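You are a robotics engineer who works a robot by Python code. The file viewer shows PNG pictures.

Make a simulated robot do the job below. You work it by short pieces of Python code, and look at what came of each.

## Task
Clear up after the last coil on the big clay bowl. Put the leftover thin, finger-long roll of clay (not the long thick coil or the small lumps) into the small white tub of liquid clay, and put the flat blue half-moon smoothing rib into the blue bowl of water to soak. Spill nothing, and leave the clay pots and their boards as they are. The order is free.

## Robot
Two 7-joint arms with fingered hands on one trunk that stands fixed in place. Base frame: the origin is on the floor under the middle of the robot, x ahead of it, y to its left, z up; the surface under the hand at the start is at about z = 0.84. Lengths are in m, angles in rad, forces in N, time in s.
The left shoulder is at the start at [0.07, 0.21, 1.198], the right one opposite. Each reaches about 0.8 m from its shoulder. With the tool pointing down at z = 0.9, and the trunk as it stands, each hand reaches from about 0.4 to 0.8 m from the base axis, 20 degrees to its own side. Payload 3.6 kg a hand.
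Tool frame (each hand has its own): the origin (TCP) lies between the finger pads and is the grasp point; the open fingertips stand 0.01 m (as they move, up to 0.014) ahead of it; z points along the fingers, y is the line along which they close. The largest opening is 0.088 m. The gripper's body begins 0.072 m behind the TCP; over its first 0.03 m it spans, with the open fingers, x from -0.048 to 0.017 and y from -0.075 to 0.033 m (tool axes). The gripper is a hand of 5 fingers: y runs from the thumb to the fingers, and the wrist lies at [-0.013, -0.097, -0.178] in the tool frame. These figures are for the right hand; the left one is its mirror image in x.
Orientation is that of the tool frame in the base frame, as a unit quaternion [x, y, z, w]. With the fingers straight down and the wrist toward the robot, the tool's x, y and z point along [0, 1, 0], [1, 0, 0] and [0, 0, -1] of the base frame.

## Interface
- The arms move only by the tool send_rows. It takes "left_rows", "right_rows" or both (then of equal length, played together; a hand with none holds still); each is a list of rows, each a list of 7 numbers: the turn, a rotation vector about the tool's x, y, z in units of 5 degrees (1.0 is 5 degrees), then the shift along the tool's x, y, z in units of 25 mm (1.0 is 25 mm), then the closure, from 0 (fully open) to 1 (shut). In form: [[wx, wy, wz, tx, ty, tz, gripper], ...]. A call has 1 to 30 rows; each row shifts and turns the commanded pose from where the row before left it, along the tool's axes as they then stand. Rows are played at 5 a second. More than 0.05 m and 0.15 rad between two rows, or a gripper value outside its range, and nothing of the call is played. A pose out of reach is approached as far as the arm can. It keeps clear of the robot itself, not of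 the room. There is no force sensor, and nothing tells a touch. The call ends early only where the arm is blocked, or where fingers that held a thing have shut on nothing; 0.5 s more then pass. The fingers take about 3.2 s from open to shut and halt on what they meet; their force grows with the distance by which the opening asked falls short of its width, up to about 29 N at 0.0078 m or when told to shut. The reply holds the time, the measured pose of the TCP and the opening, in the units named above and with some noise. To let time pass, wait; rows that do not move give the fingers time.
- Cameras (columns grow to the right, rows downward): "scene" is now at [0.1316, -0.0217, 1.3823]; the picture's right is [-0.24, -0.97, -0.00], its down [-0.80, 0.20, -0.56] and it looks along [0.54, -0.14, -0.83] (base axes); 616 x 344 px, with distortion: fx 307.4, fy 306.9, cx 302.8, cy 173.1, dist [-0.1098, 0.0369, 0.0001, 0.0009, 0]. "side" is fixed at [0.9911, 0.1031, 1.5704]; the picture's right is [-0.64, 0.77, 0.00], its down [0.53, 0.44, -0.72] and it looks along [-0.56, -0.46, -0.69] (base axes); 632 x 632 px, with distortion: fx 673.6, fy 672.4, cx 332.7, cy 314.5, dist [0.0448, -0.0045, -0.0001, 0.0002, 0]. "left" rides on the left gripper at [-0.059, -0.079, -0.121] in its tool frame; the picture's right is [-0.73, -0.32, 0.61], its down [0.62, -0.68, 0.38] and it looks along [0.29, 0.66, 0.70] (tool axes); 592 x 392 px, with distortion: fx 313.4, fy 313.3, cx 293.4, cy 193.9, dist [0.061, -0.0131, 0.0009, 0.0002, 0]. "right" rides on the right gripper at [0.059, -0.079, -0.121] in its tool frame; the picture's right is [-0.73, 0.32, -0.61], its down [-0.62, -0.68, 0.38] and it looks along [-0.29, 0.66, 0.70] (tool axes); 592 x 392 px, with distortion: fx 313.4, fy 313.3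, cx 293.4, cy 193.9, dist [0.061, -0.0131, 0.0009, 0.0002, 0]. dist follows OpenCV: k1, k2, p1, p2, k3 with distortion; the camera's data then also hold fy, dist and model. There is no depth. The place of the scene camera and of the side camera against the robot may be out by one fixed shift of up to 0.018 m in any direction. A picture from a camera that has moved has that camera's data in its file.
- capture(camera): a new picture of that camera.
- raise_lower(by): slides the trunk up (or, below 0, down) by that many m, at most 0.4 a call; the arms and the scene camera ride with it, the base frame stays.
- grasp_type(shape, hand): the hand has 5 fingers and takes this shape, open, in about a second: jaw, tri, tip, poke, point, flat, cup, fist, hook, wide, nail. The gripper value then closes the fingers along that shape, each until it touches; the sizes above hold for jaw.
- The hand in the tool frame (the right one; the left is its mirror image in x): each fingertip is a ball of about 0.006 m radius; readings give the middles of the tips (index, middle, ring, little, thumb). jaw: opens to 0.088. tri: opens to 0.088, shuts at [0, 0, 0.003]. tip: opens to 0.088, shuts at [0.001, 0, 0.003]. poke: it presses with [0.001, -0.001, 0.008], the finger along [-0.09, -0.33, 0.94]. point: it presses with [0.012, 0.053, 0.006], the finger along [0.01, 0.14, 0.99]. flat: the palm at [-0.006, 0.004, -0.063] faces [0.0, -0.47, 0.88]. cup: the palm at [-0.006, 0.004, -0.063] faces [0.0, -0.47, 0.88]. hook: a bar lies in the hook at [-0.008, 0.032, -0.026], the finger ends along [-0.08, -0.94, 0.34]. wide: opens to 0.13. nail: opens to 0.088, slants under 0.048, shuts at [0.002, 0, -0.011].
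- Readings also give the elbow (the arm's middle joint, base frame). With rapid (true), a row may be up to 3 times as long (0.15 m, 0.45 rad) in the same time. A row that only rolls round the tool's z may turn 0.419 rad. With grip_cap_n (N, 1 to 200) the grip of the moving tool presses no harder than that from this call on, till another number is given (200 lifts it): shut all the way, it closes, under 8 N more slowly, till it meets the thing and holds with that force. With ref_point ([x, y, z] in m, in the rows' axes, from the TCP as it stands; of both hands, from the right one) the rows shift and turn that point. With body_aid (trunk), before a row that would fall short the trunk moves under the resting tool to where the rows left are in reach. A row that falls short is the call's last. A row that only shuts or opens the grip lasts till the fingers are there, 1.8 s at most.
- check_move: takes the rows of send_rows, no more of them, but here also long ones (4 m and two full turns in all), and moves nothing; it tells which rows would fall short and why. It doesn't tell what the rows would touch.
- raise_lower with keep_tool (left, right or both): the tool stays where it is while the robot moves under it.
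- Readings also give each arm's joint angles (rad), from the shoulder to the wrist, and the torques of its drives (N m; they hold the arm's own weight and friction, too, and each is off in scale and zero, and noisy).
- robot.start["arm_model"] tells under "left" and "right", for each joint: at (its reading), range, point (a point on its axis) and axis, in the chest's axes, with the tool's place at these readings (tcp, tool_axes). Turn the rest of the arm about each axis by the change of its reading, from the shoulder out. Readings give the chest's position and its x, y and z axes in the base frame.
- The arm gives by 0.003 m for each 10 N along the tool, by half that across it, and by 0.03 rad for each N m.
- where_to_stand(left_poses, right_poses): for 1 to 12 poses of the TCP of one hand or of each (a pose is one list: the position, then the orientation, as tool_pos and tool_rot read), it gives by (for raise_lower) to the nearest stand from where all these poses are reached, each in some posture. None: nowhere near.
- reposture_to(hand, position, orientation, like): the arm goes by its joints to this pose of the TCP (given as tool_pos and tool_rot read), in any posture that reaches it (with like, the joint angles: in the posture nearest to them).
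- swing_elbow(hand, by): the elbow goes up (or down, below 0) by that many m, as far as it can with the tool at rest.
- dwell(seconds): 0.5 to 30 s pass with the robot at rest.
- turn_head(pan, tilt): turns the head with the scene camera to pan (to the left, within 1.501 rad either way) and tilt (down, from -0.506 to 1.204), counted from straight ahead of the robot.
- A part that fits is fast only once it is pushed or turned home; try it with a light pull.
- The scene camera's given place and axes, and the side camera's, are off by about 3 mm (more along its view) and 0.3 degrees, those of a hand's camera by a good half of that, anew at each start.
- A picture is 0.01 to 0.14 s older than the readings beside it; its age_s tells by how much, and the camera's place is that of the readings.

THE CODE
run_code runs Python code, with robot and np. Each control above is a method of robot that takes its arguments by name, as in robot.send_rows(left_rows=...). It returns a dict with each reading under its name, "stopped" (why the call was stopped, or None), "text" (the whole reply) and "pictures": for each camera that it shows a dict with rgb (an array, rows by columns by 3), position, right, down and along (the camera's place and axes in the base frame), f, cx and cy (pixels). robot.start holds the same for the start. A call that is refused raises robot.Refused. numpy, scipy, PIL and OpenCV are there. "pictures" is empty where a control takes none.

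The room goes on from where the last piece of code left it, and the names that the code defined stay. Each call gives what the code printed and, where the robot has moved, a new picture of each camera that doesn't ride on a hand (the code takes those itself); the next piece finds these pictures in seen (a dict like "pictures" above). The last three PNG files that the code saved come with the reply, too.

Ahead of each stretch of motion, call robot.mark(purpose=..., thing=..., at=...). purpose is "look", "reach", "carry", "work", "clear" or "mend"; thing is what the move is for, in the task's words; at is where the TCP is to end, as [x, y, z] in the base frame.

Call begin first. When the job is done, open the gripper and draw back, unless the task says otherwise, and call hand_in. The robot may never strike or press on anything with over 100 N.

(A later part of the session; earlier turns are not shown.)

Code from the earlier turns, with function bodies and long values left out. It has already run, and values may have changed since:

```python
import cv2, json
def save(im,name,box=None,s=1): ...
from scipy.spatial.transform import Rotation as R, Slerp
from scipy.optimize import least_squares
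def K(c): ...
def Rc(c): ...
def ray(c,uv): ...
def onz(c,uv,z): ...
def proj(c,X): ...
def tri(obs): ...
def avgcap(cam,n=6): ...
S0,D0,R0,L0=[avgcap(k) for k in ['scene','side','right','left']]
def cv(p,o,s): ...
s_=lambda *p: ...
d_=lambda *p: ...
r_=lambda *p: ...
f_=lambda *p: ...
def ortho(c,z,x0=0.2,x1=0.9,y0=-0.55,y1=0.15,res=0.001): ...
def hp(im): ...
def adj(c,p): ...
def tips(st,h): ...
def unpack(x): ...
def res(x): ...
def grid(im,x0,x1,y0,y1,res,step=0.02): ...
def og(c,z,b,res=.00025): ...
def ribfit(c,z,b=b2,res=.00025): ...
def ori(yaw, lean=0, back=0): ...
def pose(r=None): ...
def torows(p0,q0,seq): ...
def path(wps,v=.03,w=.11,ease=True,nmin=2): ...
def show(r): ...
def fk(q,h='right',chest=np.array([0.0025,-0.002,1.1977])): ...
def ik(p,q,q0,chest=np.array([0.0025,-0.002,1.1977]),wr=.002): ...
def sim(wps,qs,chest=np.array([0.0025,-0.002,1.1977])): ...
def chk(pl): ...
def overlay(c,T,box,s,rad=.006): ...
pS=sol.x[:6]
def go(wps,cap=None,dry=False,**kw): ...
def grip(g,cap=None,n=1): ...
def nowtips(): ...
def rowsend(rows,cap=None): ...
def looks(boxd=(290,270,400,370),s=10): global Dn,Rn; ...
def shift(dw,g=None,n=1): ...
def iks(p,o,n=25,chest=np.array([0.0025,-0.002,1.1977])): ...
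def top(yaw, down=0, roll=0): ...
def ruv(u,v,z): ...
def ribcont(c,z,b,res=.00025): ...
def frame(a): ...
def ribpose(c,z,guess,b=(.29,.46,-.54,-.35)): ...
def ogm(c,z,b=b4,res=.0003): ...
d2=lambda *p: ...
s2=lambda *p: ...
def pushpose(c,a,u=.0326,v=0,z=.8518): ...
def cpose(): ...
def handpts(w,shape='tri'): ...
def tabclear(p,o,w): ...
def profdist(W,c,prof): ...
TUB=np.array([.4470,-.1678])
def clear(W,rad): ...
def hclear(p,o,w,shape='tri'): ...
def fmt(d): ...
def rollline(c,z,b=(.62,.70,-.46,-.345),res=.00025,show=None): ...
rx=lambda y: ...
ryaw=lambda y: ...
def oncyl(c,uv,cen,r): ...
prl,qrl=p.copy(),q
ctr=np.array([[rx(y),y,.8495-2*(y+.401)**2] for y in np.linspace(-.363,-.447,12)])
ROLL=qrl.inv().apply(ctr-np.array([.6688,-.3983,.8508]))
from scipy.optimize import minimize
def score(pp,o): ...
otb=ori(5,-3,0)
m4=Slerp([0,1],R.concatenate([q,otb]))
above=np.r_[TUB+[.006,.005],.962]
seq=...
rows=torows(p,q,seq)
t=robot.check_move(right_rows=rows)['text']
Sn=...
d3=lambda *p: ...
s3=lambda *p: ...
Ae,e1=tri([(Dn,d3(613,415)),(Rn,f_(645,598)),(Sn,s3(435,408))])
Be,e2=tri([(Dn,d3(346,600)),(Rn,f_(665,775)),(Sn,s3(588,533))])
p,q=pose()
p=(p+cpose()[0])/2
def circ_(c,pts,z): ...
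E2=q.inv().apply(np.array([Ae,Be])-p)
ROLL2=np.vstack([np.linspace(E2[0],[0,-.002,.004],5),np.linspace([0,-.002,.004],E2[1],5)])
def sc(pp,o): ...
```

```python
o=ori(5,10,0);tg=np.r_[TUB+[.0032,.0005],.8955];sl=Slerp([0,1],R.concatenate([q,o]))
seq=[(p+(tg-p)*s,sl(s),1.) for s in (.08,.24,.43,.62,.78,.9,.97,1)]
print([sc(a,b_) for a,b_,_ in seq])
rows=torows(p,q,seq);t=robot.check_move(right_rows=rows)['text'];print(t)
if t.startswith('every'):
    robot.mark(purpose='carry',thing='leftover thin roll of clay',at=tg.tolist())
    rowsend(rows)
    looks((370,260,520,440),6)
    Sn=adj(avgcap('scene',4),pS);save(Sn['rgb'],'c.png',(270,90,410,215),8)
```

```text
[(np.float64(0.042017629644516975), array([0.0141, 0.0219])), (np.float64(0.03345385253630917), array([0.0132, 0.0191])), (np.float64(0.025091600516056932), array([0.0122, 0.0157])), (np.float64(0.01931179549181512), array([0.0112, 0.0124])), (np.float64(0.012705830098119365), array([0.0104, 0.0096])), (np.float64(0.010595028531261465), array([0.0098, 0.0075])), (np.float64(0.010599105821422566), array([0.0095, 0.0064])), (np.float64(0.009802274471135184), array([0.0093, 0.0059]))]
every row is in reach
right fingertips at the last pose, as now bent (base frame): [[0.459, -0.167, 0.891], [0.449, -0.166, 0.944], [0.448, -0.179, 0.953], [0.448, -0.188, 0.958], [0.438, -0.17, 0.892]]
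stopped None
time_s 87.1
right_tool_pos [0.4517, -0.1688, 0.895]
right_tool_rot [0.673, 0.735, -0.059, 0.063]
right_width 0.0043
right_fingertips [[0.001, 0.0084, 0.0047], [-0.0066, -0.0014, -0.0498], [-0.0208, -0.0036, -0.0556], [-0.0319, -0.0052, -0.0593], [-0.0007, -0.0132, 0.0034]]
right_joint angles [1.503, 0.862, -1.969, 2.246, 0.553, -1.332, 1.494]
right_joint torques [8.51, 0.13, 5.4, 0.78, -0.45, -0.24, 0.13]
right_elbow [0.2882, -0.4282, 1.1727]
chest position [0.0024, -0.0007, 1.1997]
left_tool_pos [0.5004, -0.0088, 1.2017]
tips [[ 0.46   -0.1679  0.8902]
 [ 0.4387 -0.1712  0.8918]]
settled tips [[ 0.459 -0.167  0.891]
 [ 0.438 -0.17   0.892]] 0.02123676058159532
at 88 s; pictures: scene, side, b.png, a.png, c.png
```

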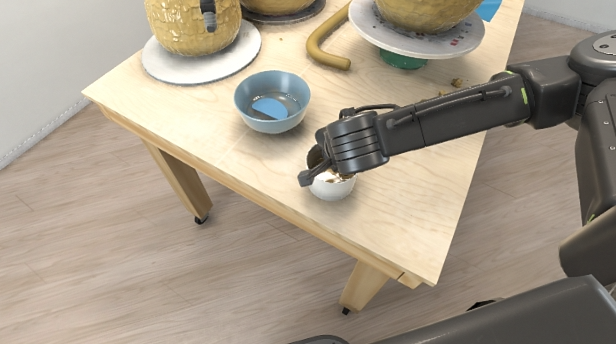

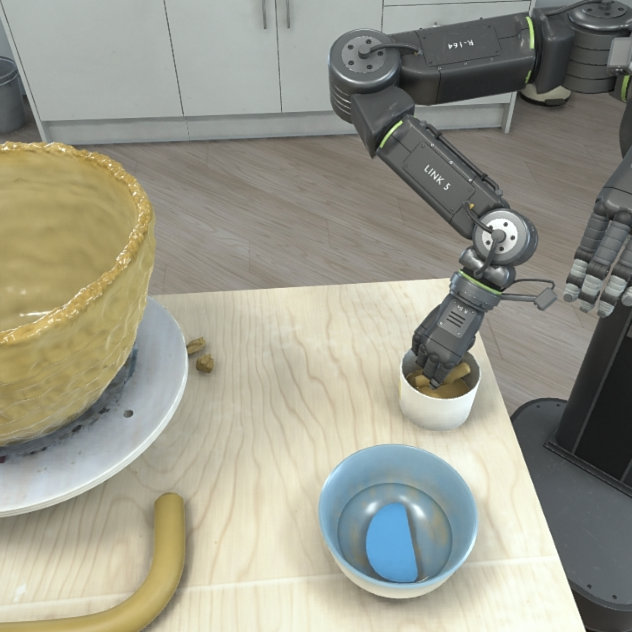

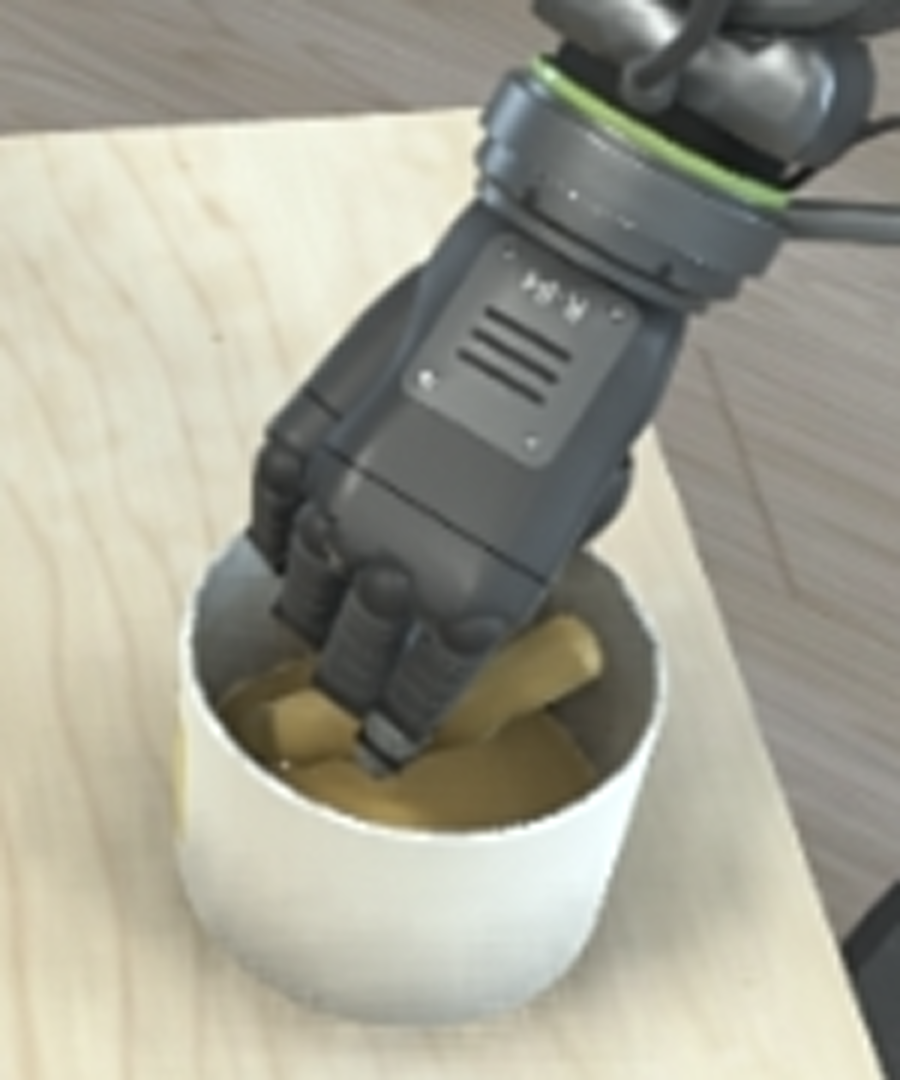

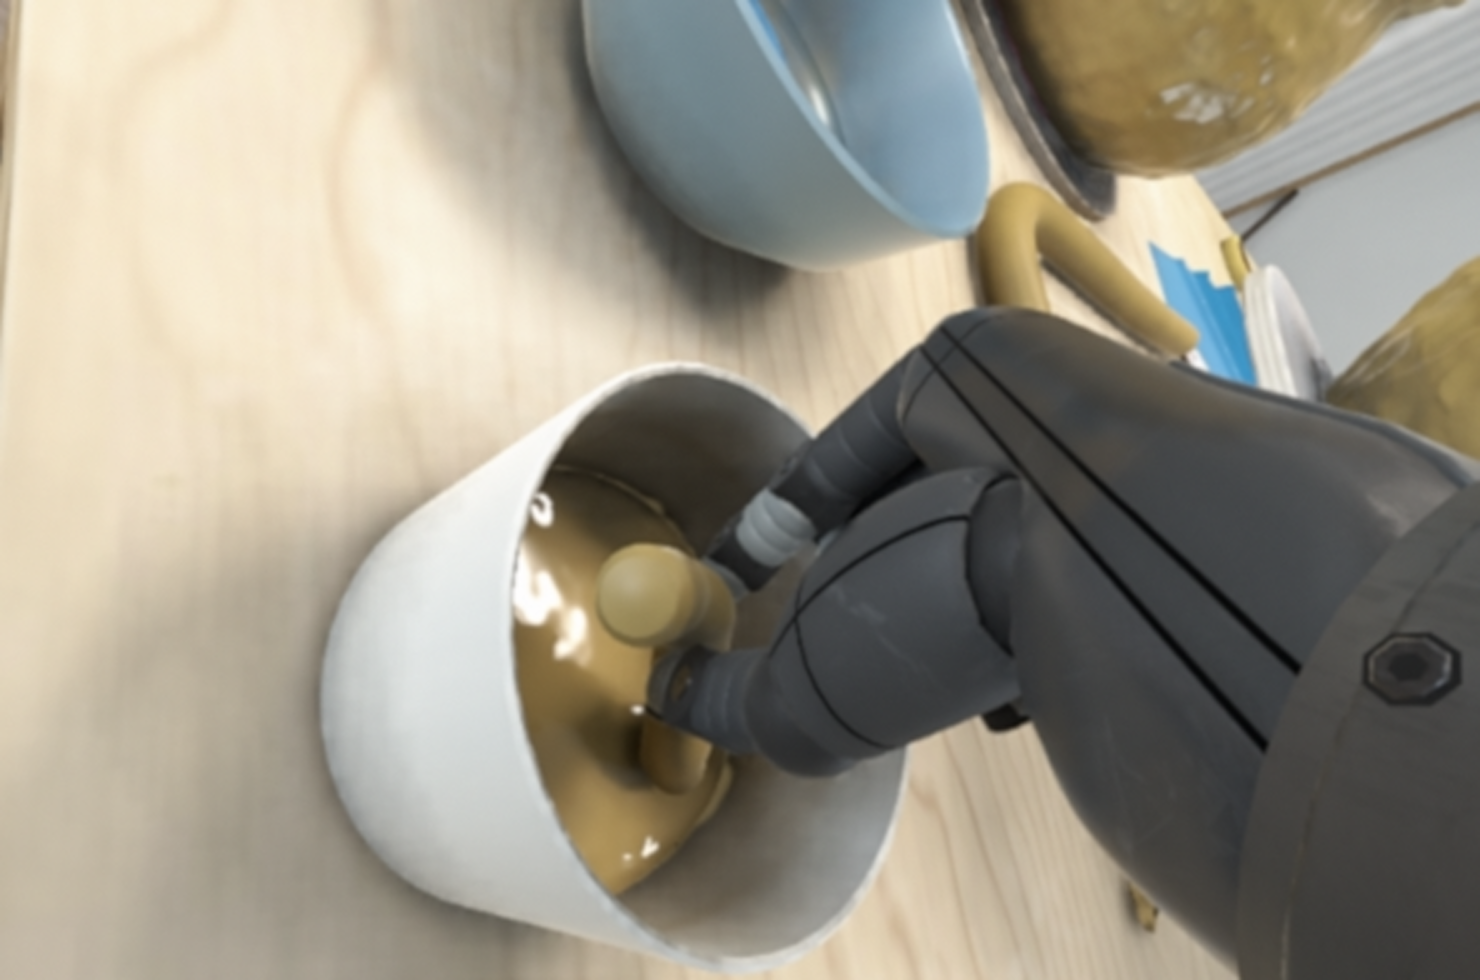

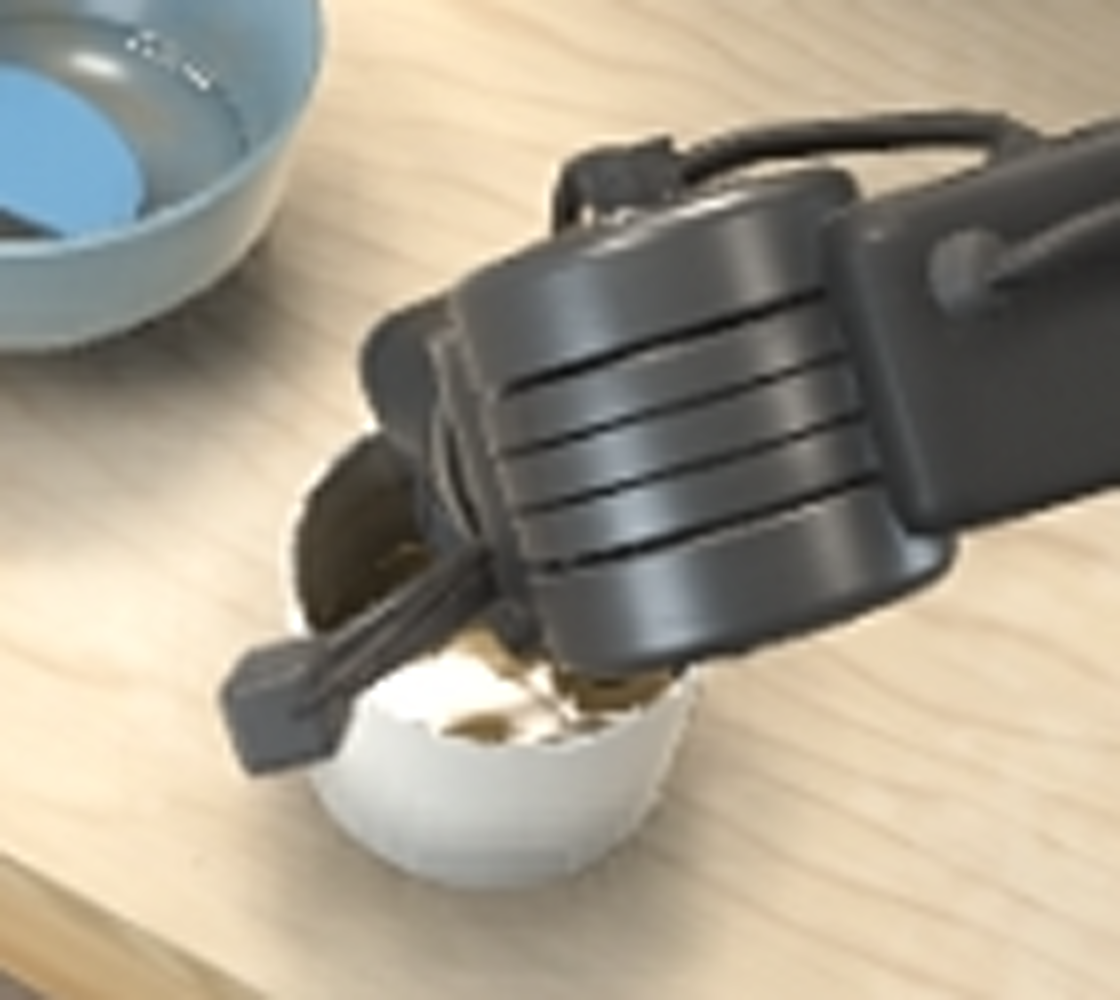

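```python
p,q=pose();p=(p+cpose()[0])/2
fin=np.array([.425,-.27,1.02]);of=ori(0,-3,0)
robot.mark(purpose='clear',thing='leftover thin roll of clay',at=fin.tolist())
print(hclear(p,q,.028,'tip')['tub'])
rowsend([[0,0,0,0,0,0,.68]]*2)
Rr=avgcap('right',1);save(Rr['rgb'],'c.png',None,2)
m5=Slerp([0,1],R.concatenate([q,of]))
seq=[(p+[0,0,z],m5(z*5),.68) for z in (.006,.018,.036)]
seq+=path([seq[-1],(p+[-.004,-.02,.085],m5(.55),.5),(fin,of,.25)],v=.025,ease=False)
seq=[(a,o,g_ if i<5 else 0.) for i,(a,o,g_) in enumerate(seq)]
print([fmt(hclear(a,o,.088*(1-g_),'tip')) for a,o,g_ in seq])
rows=torows(p,q,seq);print(robot.check_move(right_rows=rows)['text'])
```

```text
0.007797743835489932
stopped None
time_s 89.3
right_tool_pos [0.452, -0.1683, 0.8952]
right_tool_rot [0.672, 0.735, -0.06, 0.064]
right_width 0.0307
right_fingertips [[-0.0008, 0.0206, 0.0025], [-0.0074, -0.0029, -0.04], [-0.0213, -0.0066, -0.0468], [-0.0303, -0.0065, -0.0523], [-0.0005, -0.0206, 0.0024]]
right_joint angles [1.504, 0.86, -1.969, 2.244, 0.557, -1.332, 1.492]
right_joint torques [8.56, 0.54, 5.46, 1.12, -0.47, -0.19, 0.14]
right_elbow [0.2883, -0.4244, 1.1731]
chest position [0.0024, -0.0006, 1.1997]
left_tool_pos [0.5004, -0.0088, 1.2017]
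tips [[ 0.4726 -0.1677  0.8928]
 [ 0.4316 -0.171   0.893 ]]
['tub 8', 'tub 12', 'tub 23', 'tub 35', 'tub 49', 'tub 59', 'tub 72', 'tub 84', 'tub 96', 'tub 111']
every row is in reach
right fingertips at the last pose, as now bent (base frame): [[0.444, -0.269, 1.017], [0.421, -0.278, 1.06], [0.418, -0.293, 1.066], [0.417, -0.303, 1.071], [0.403, -0.269, 1.018]]
at 90 s; pictures: scene, side, c.png
```

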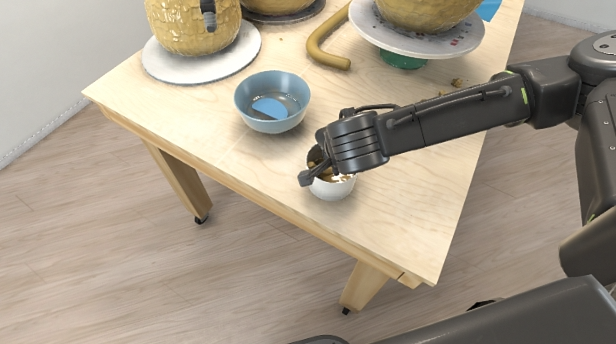

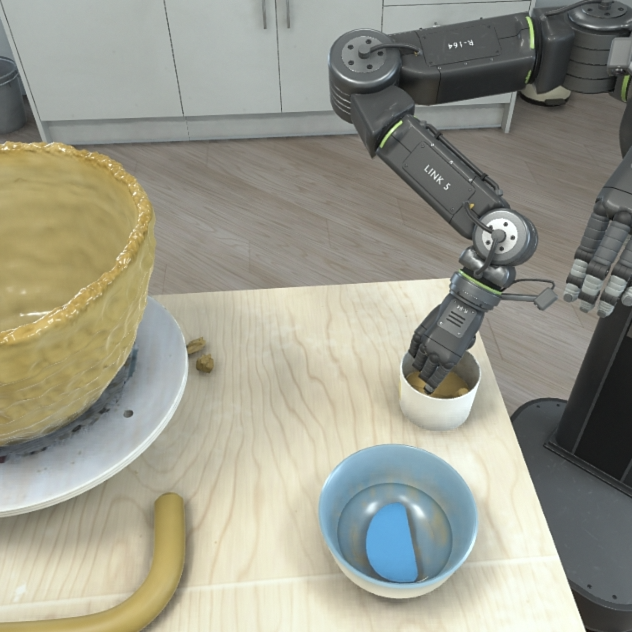

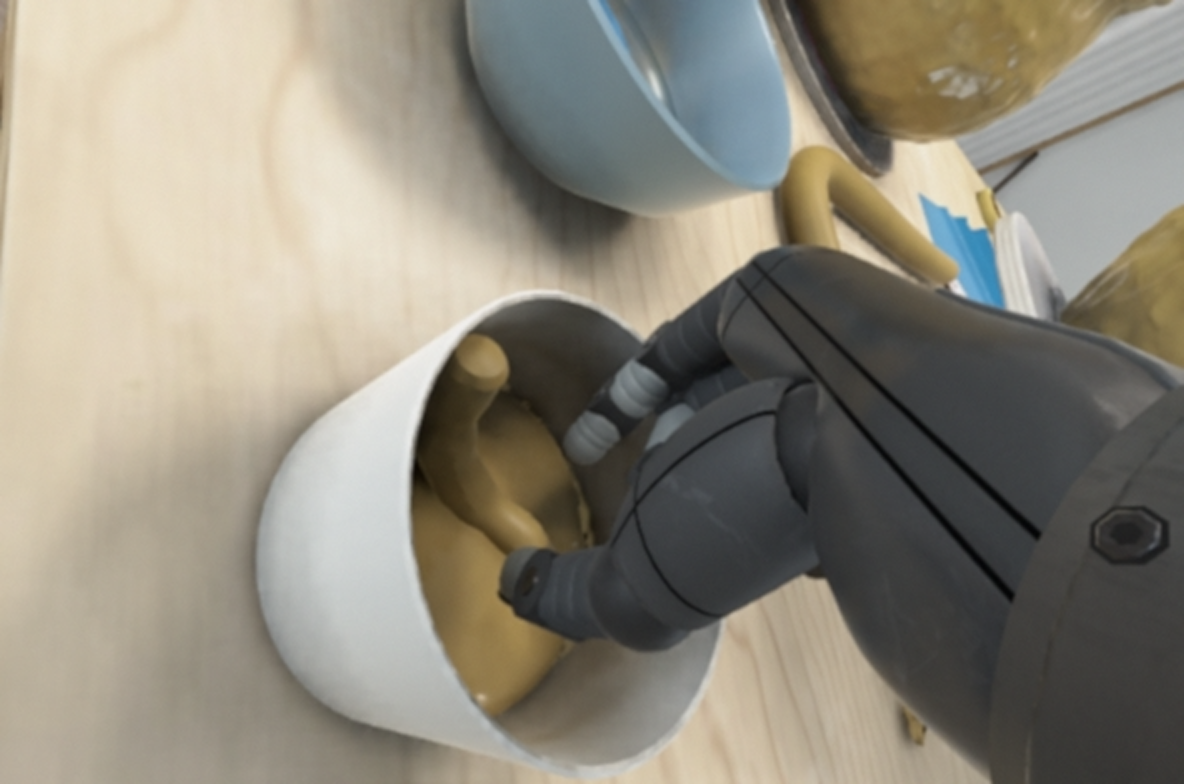

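```python
rowsend(rows)
looks((300,320,500,610),4)
Sn=adj(avgcap('scene',4),pS)
df=np.clip(np.abs(Dn['rgb'].astype(int)-D0['rgb'].astype(int))*4,0,255).astype(np.uint8)
sc_=cv2.resize(Sn['rgb'][55:213,222:380],None,fx=4,fy=4,interpolation=cv2.INTER_CUBIC)
save(np.hstack([df,sc_]),'c.png')
```

```text
stopped None
time_s 96.7
right_tool_pos [0.425, -0.267, 1.0195]
right_tool_rot [0.706, 0.707, 0.019, -0.017]
right_width 0.0815
right_fingertips [[-0.0003, 0.0485, 0.0017], [-0.0074, -0.0029, -0.04], [-0.0213, -0.0066, -0.0468], [-0.0303, -0.0065, -0.0523], [0.0001, -0.0498, 0.0007]]
right_joint angles [1.836, 1.447, -1.847, 2.421, 1.033, -1.157, 1.112]
right_joint torques [5.17, -1.93, 5.79, 0.3, -0.33, 0.06, 0.11]
right_elbow [0.1355, -0.5123, 1.2082]
chest position [0.0025, -0.0012, 1.1969]
left_tool_pos [0.4995, -0.0081, 1.2011]
tips [[ 0.4735 -0.2671  1.0179]
 [ 0.3752 -0.2669  1.0187]]
settled tips [[ 0.472 -0.269  1.018]
 [ 0.374 -0.269  1.019]] 0.0980051019080129
at 101 s; pictures: scene, side, b.png, a.png, c.png
```

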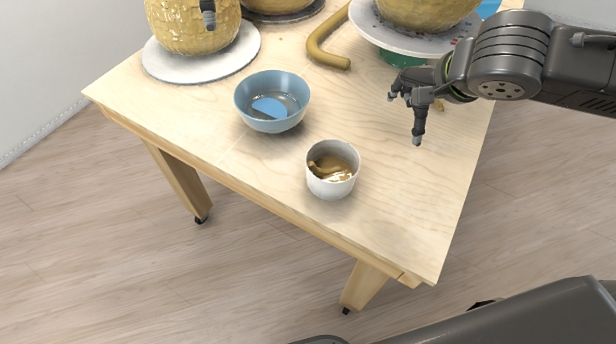

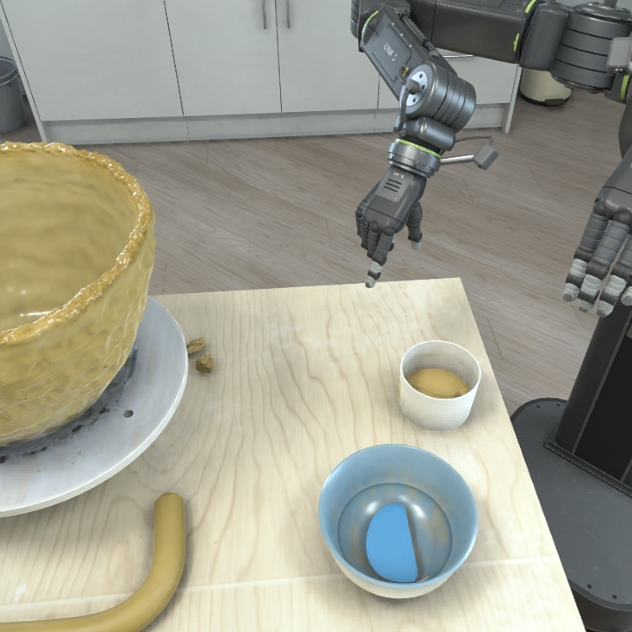

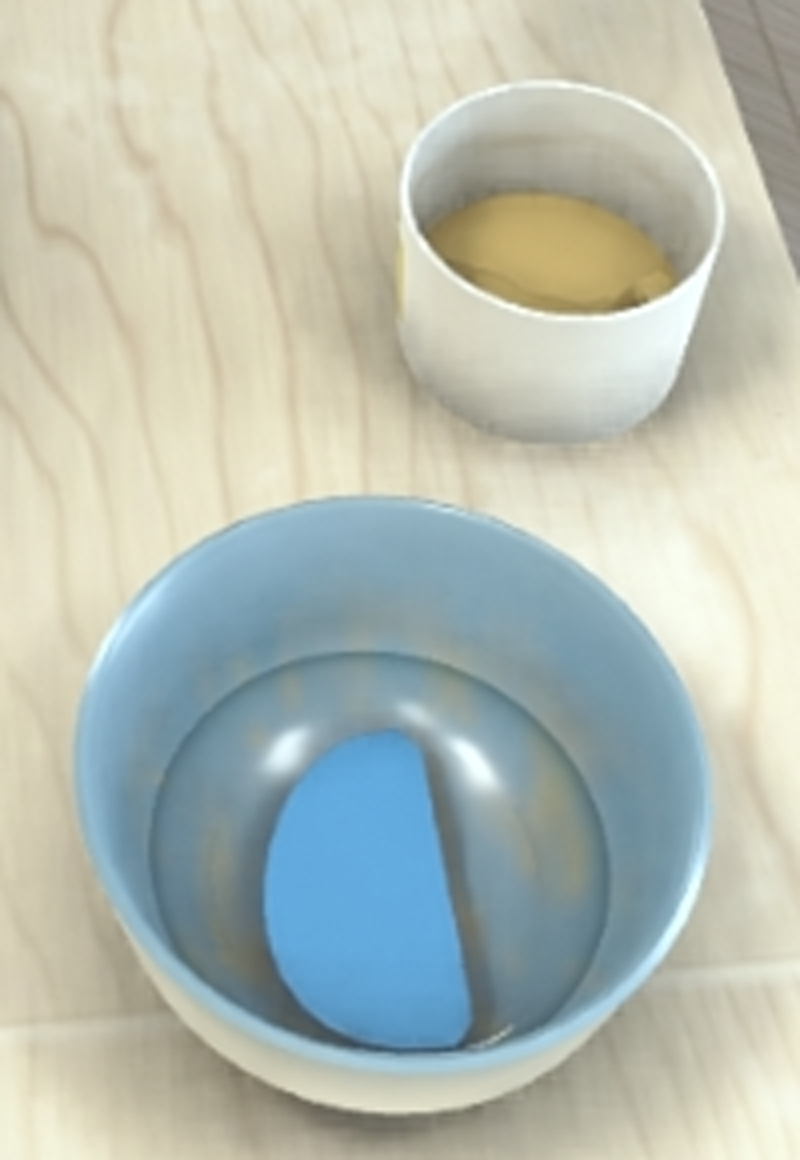

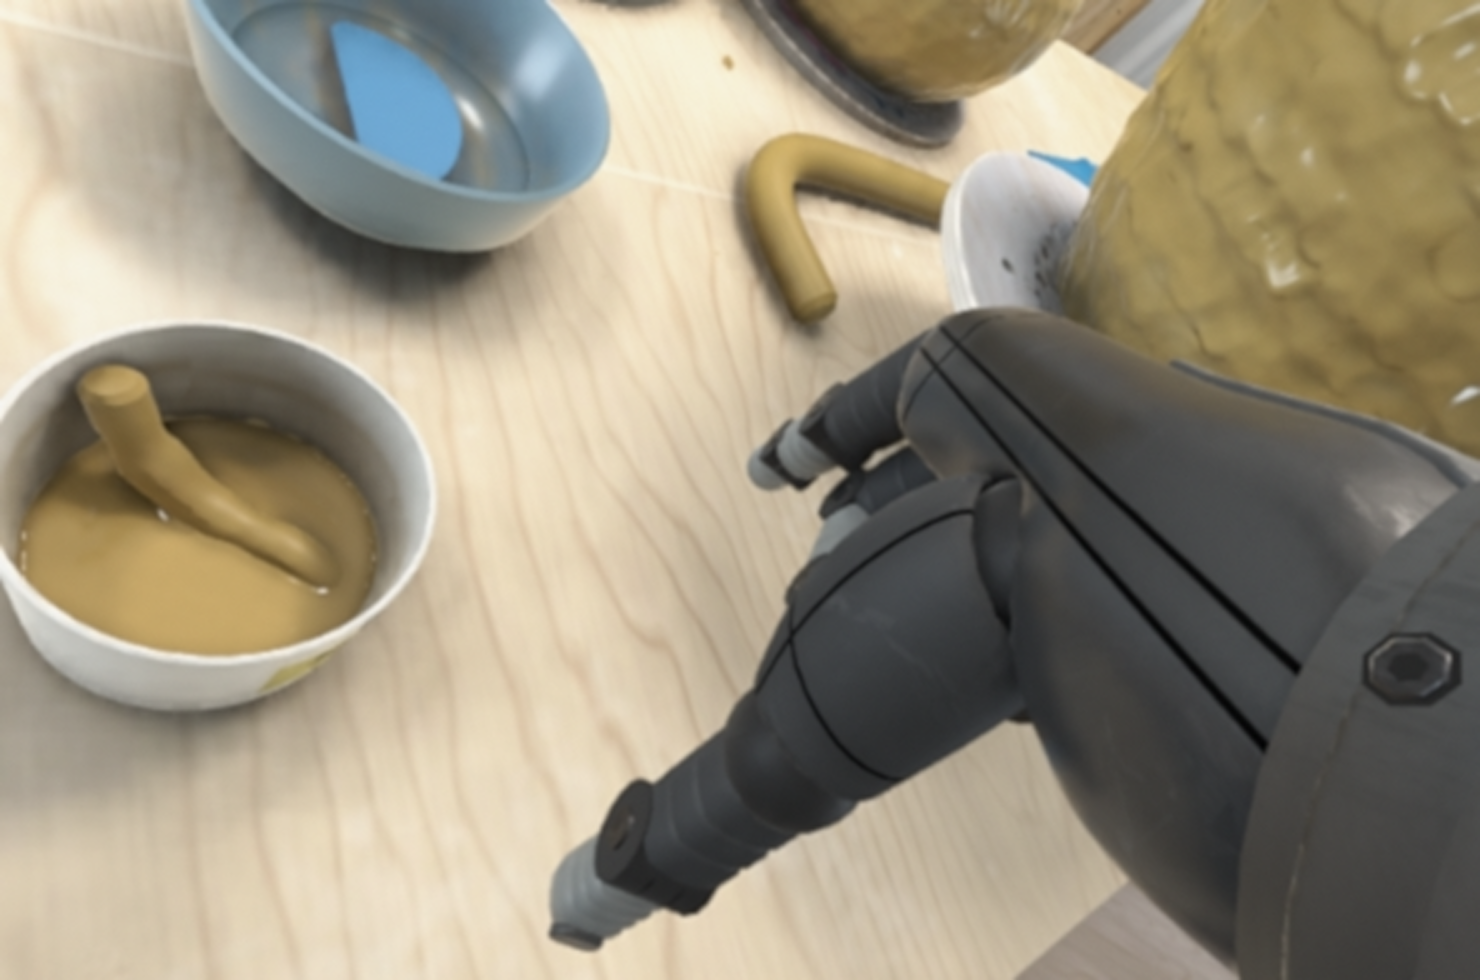

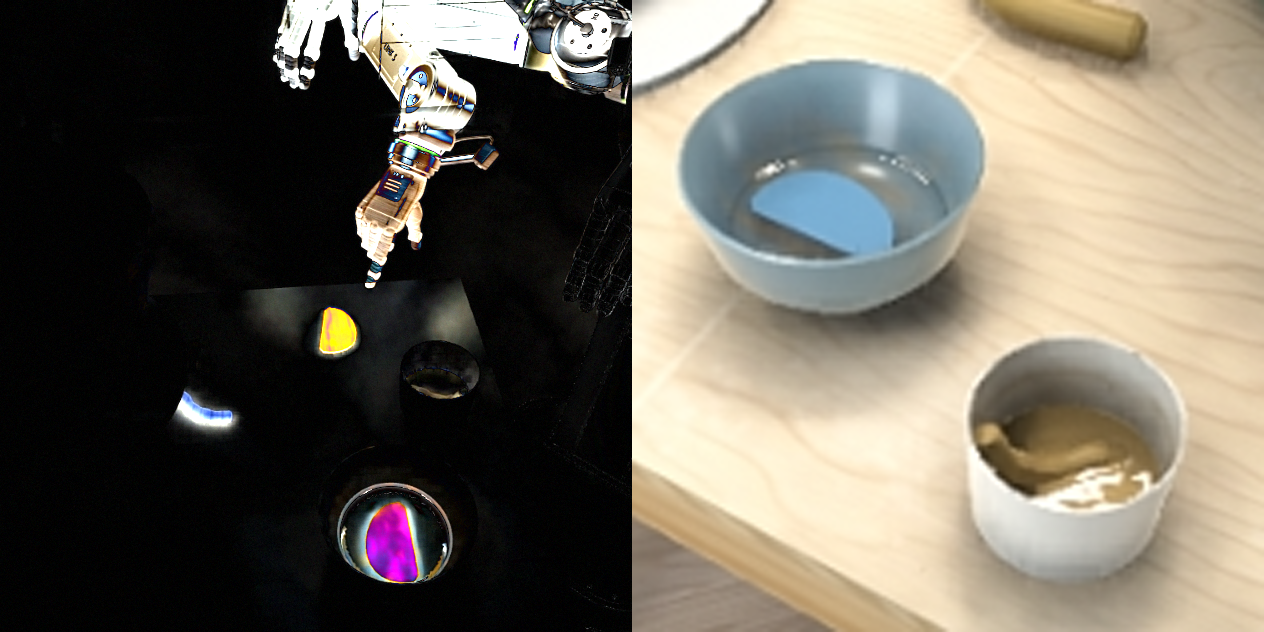

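Request:
hand_in()

```text
Handed in.
```

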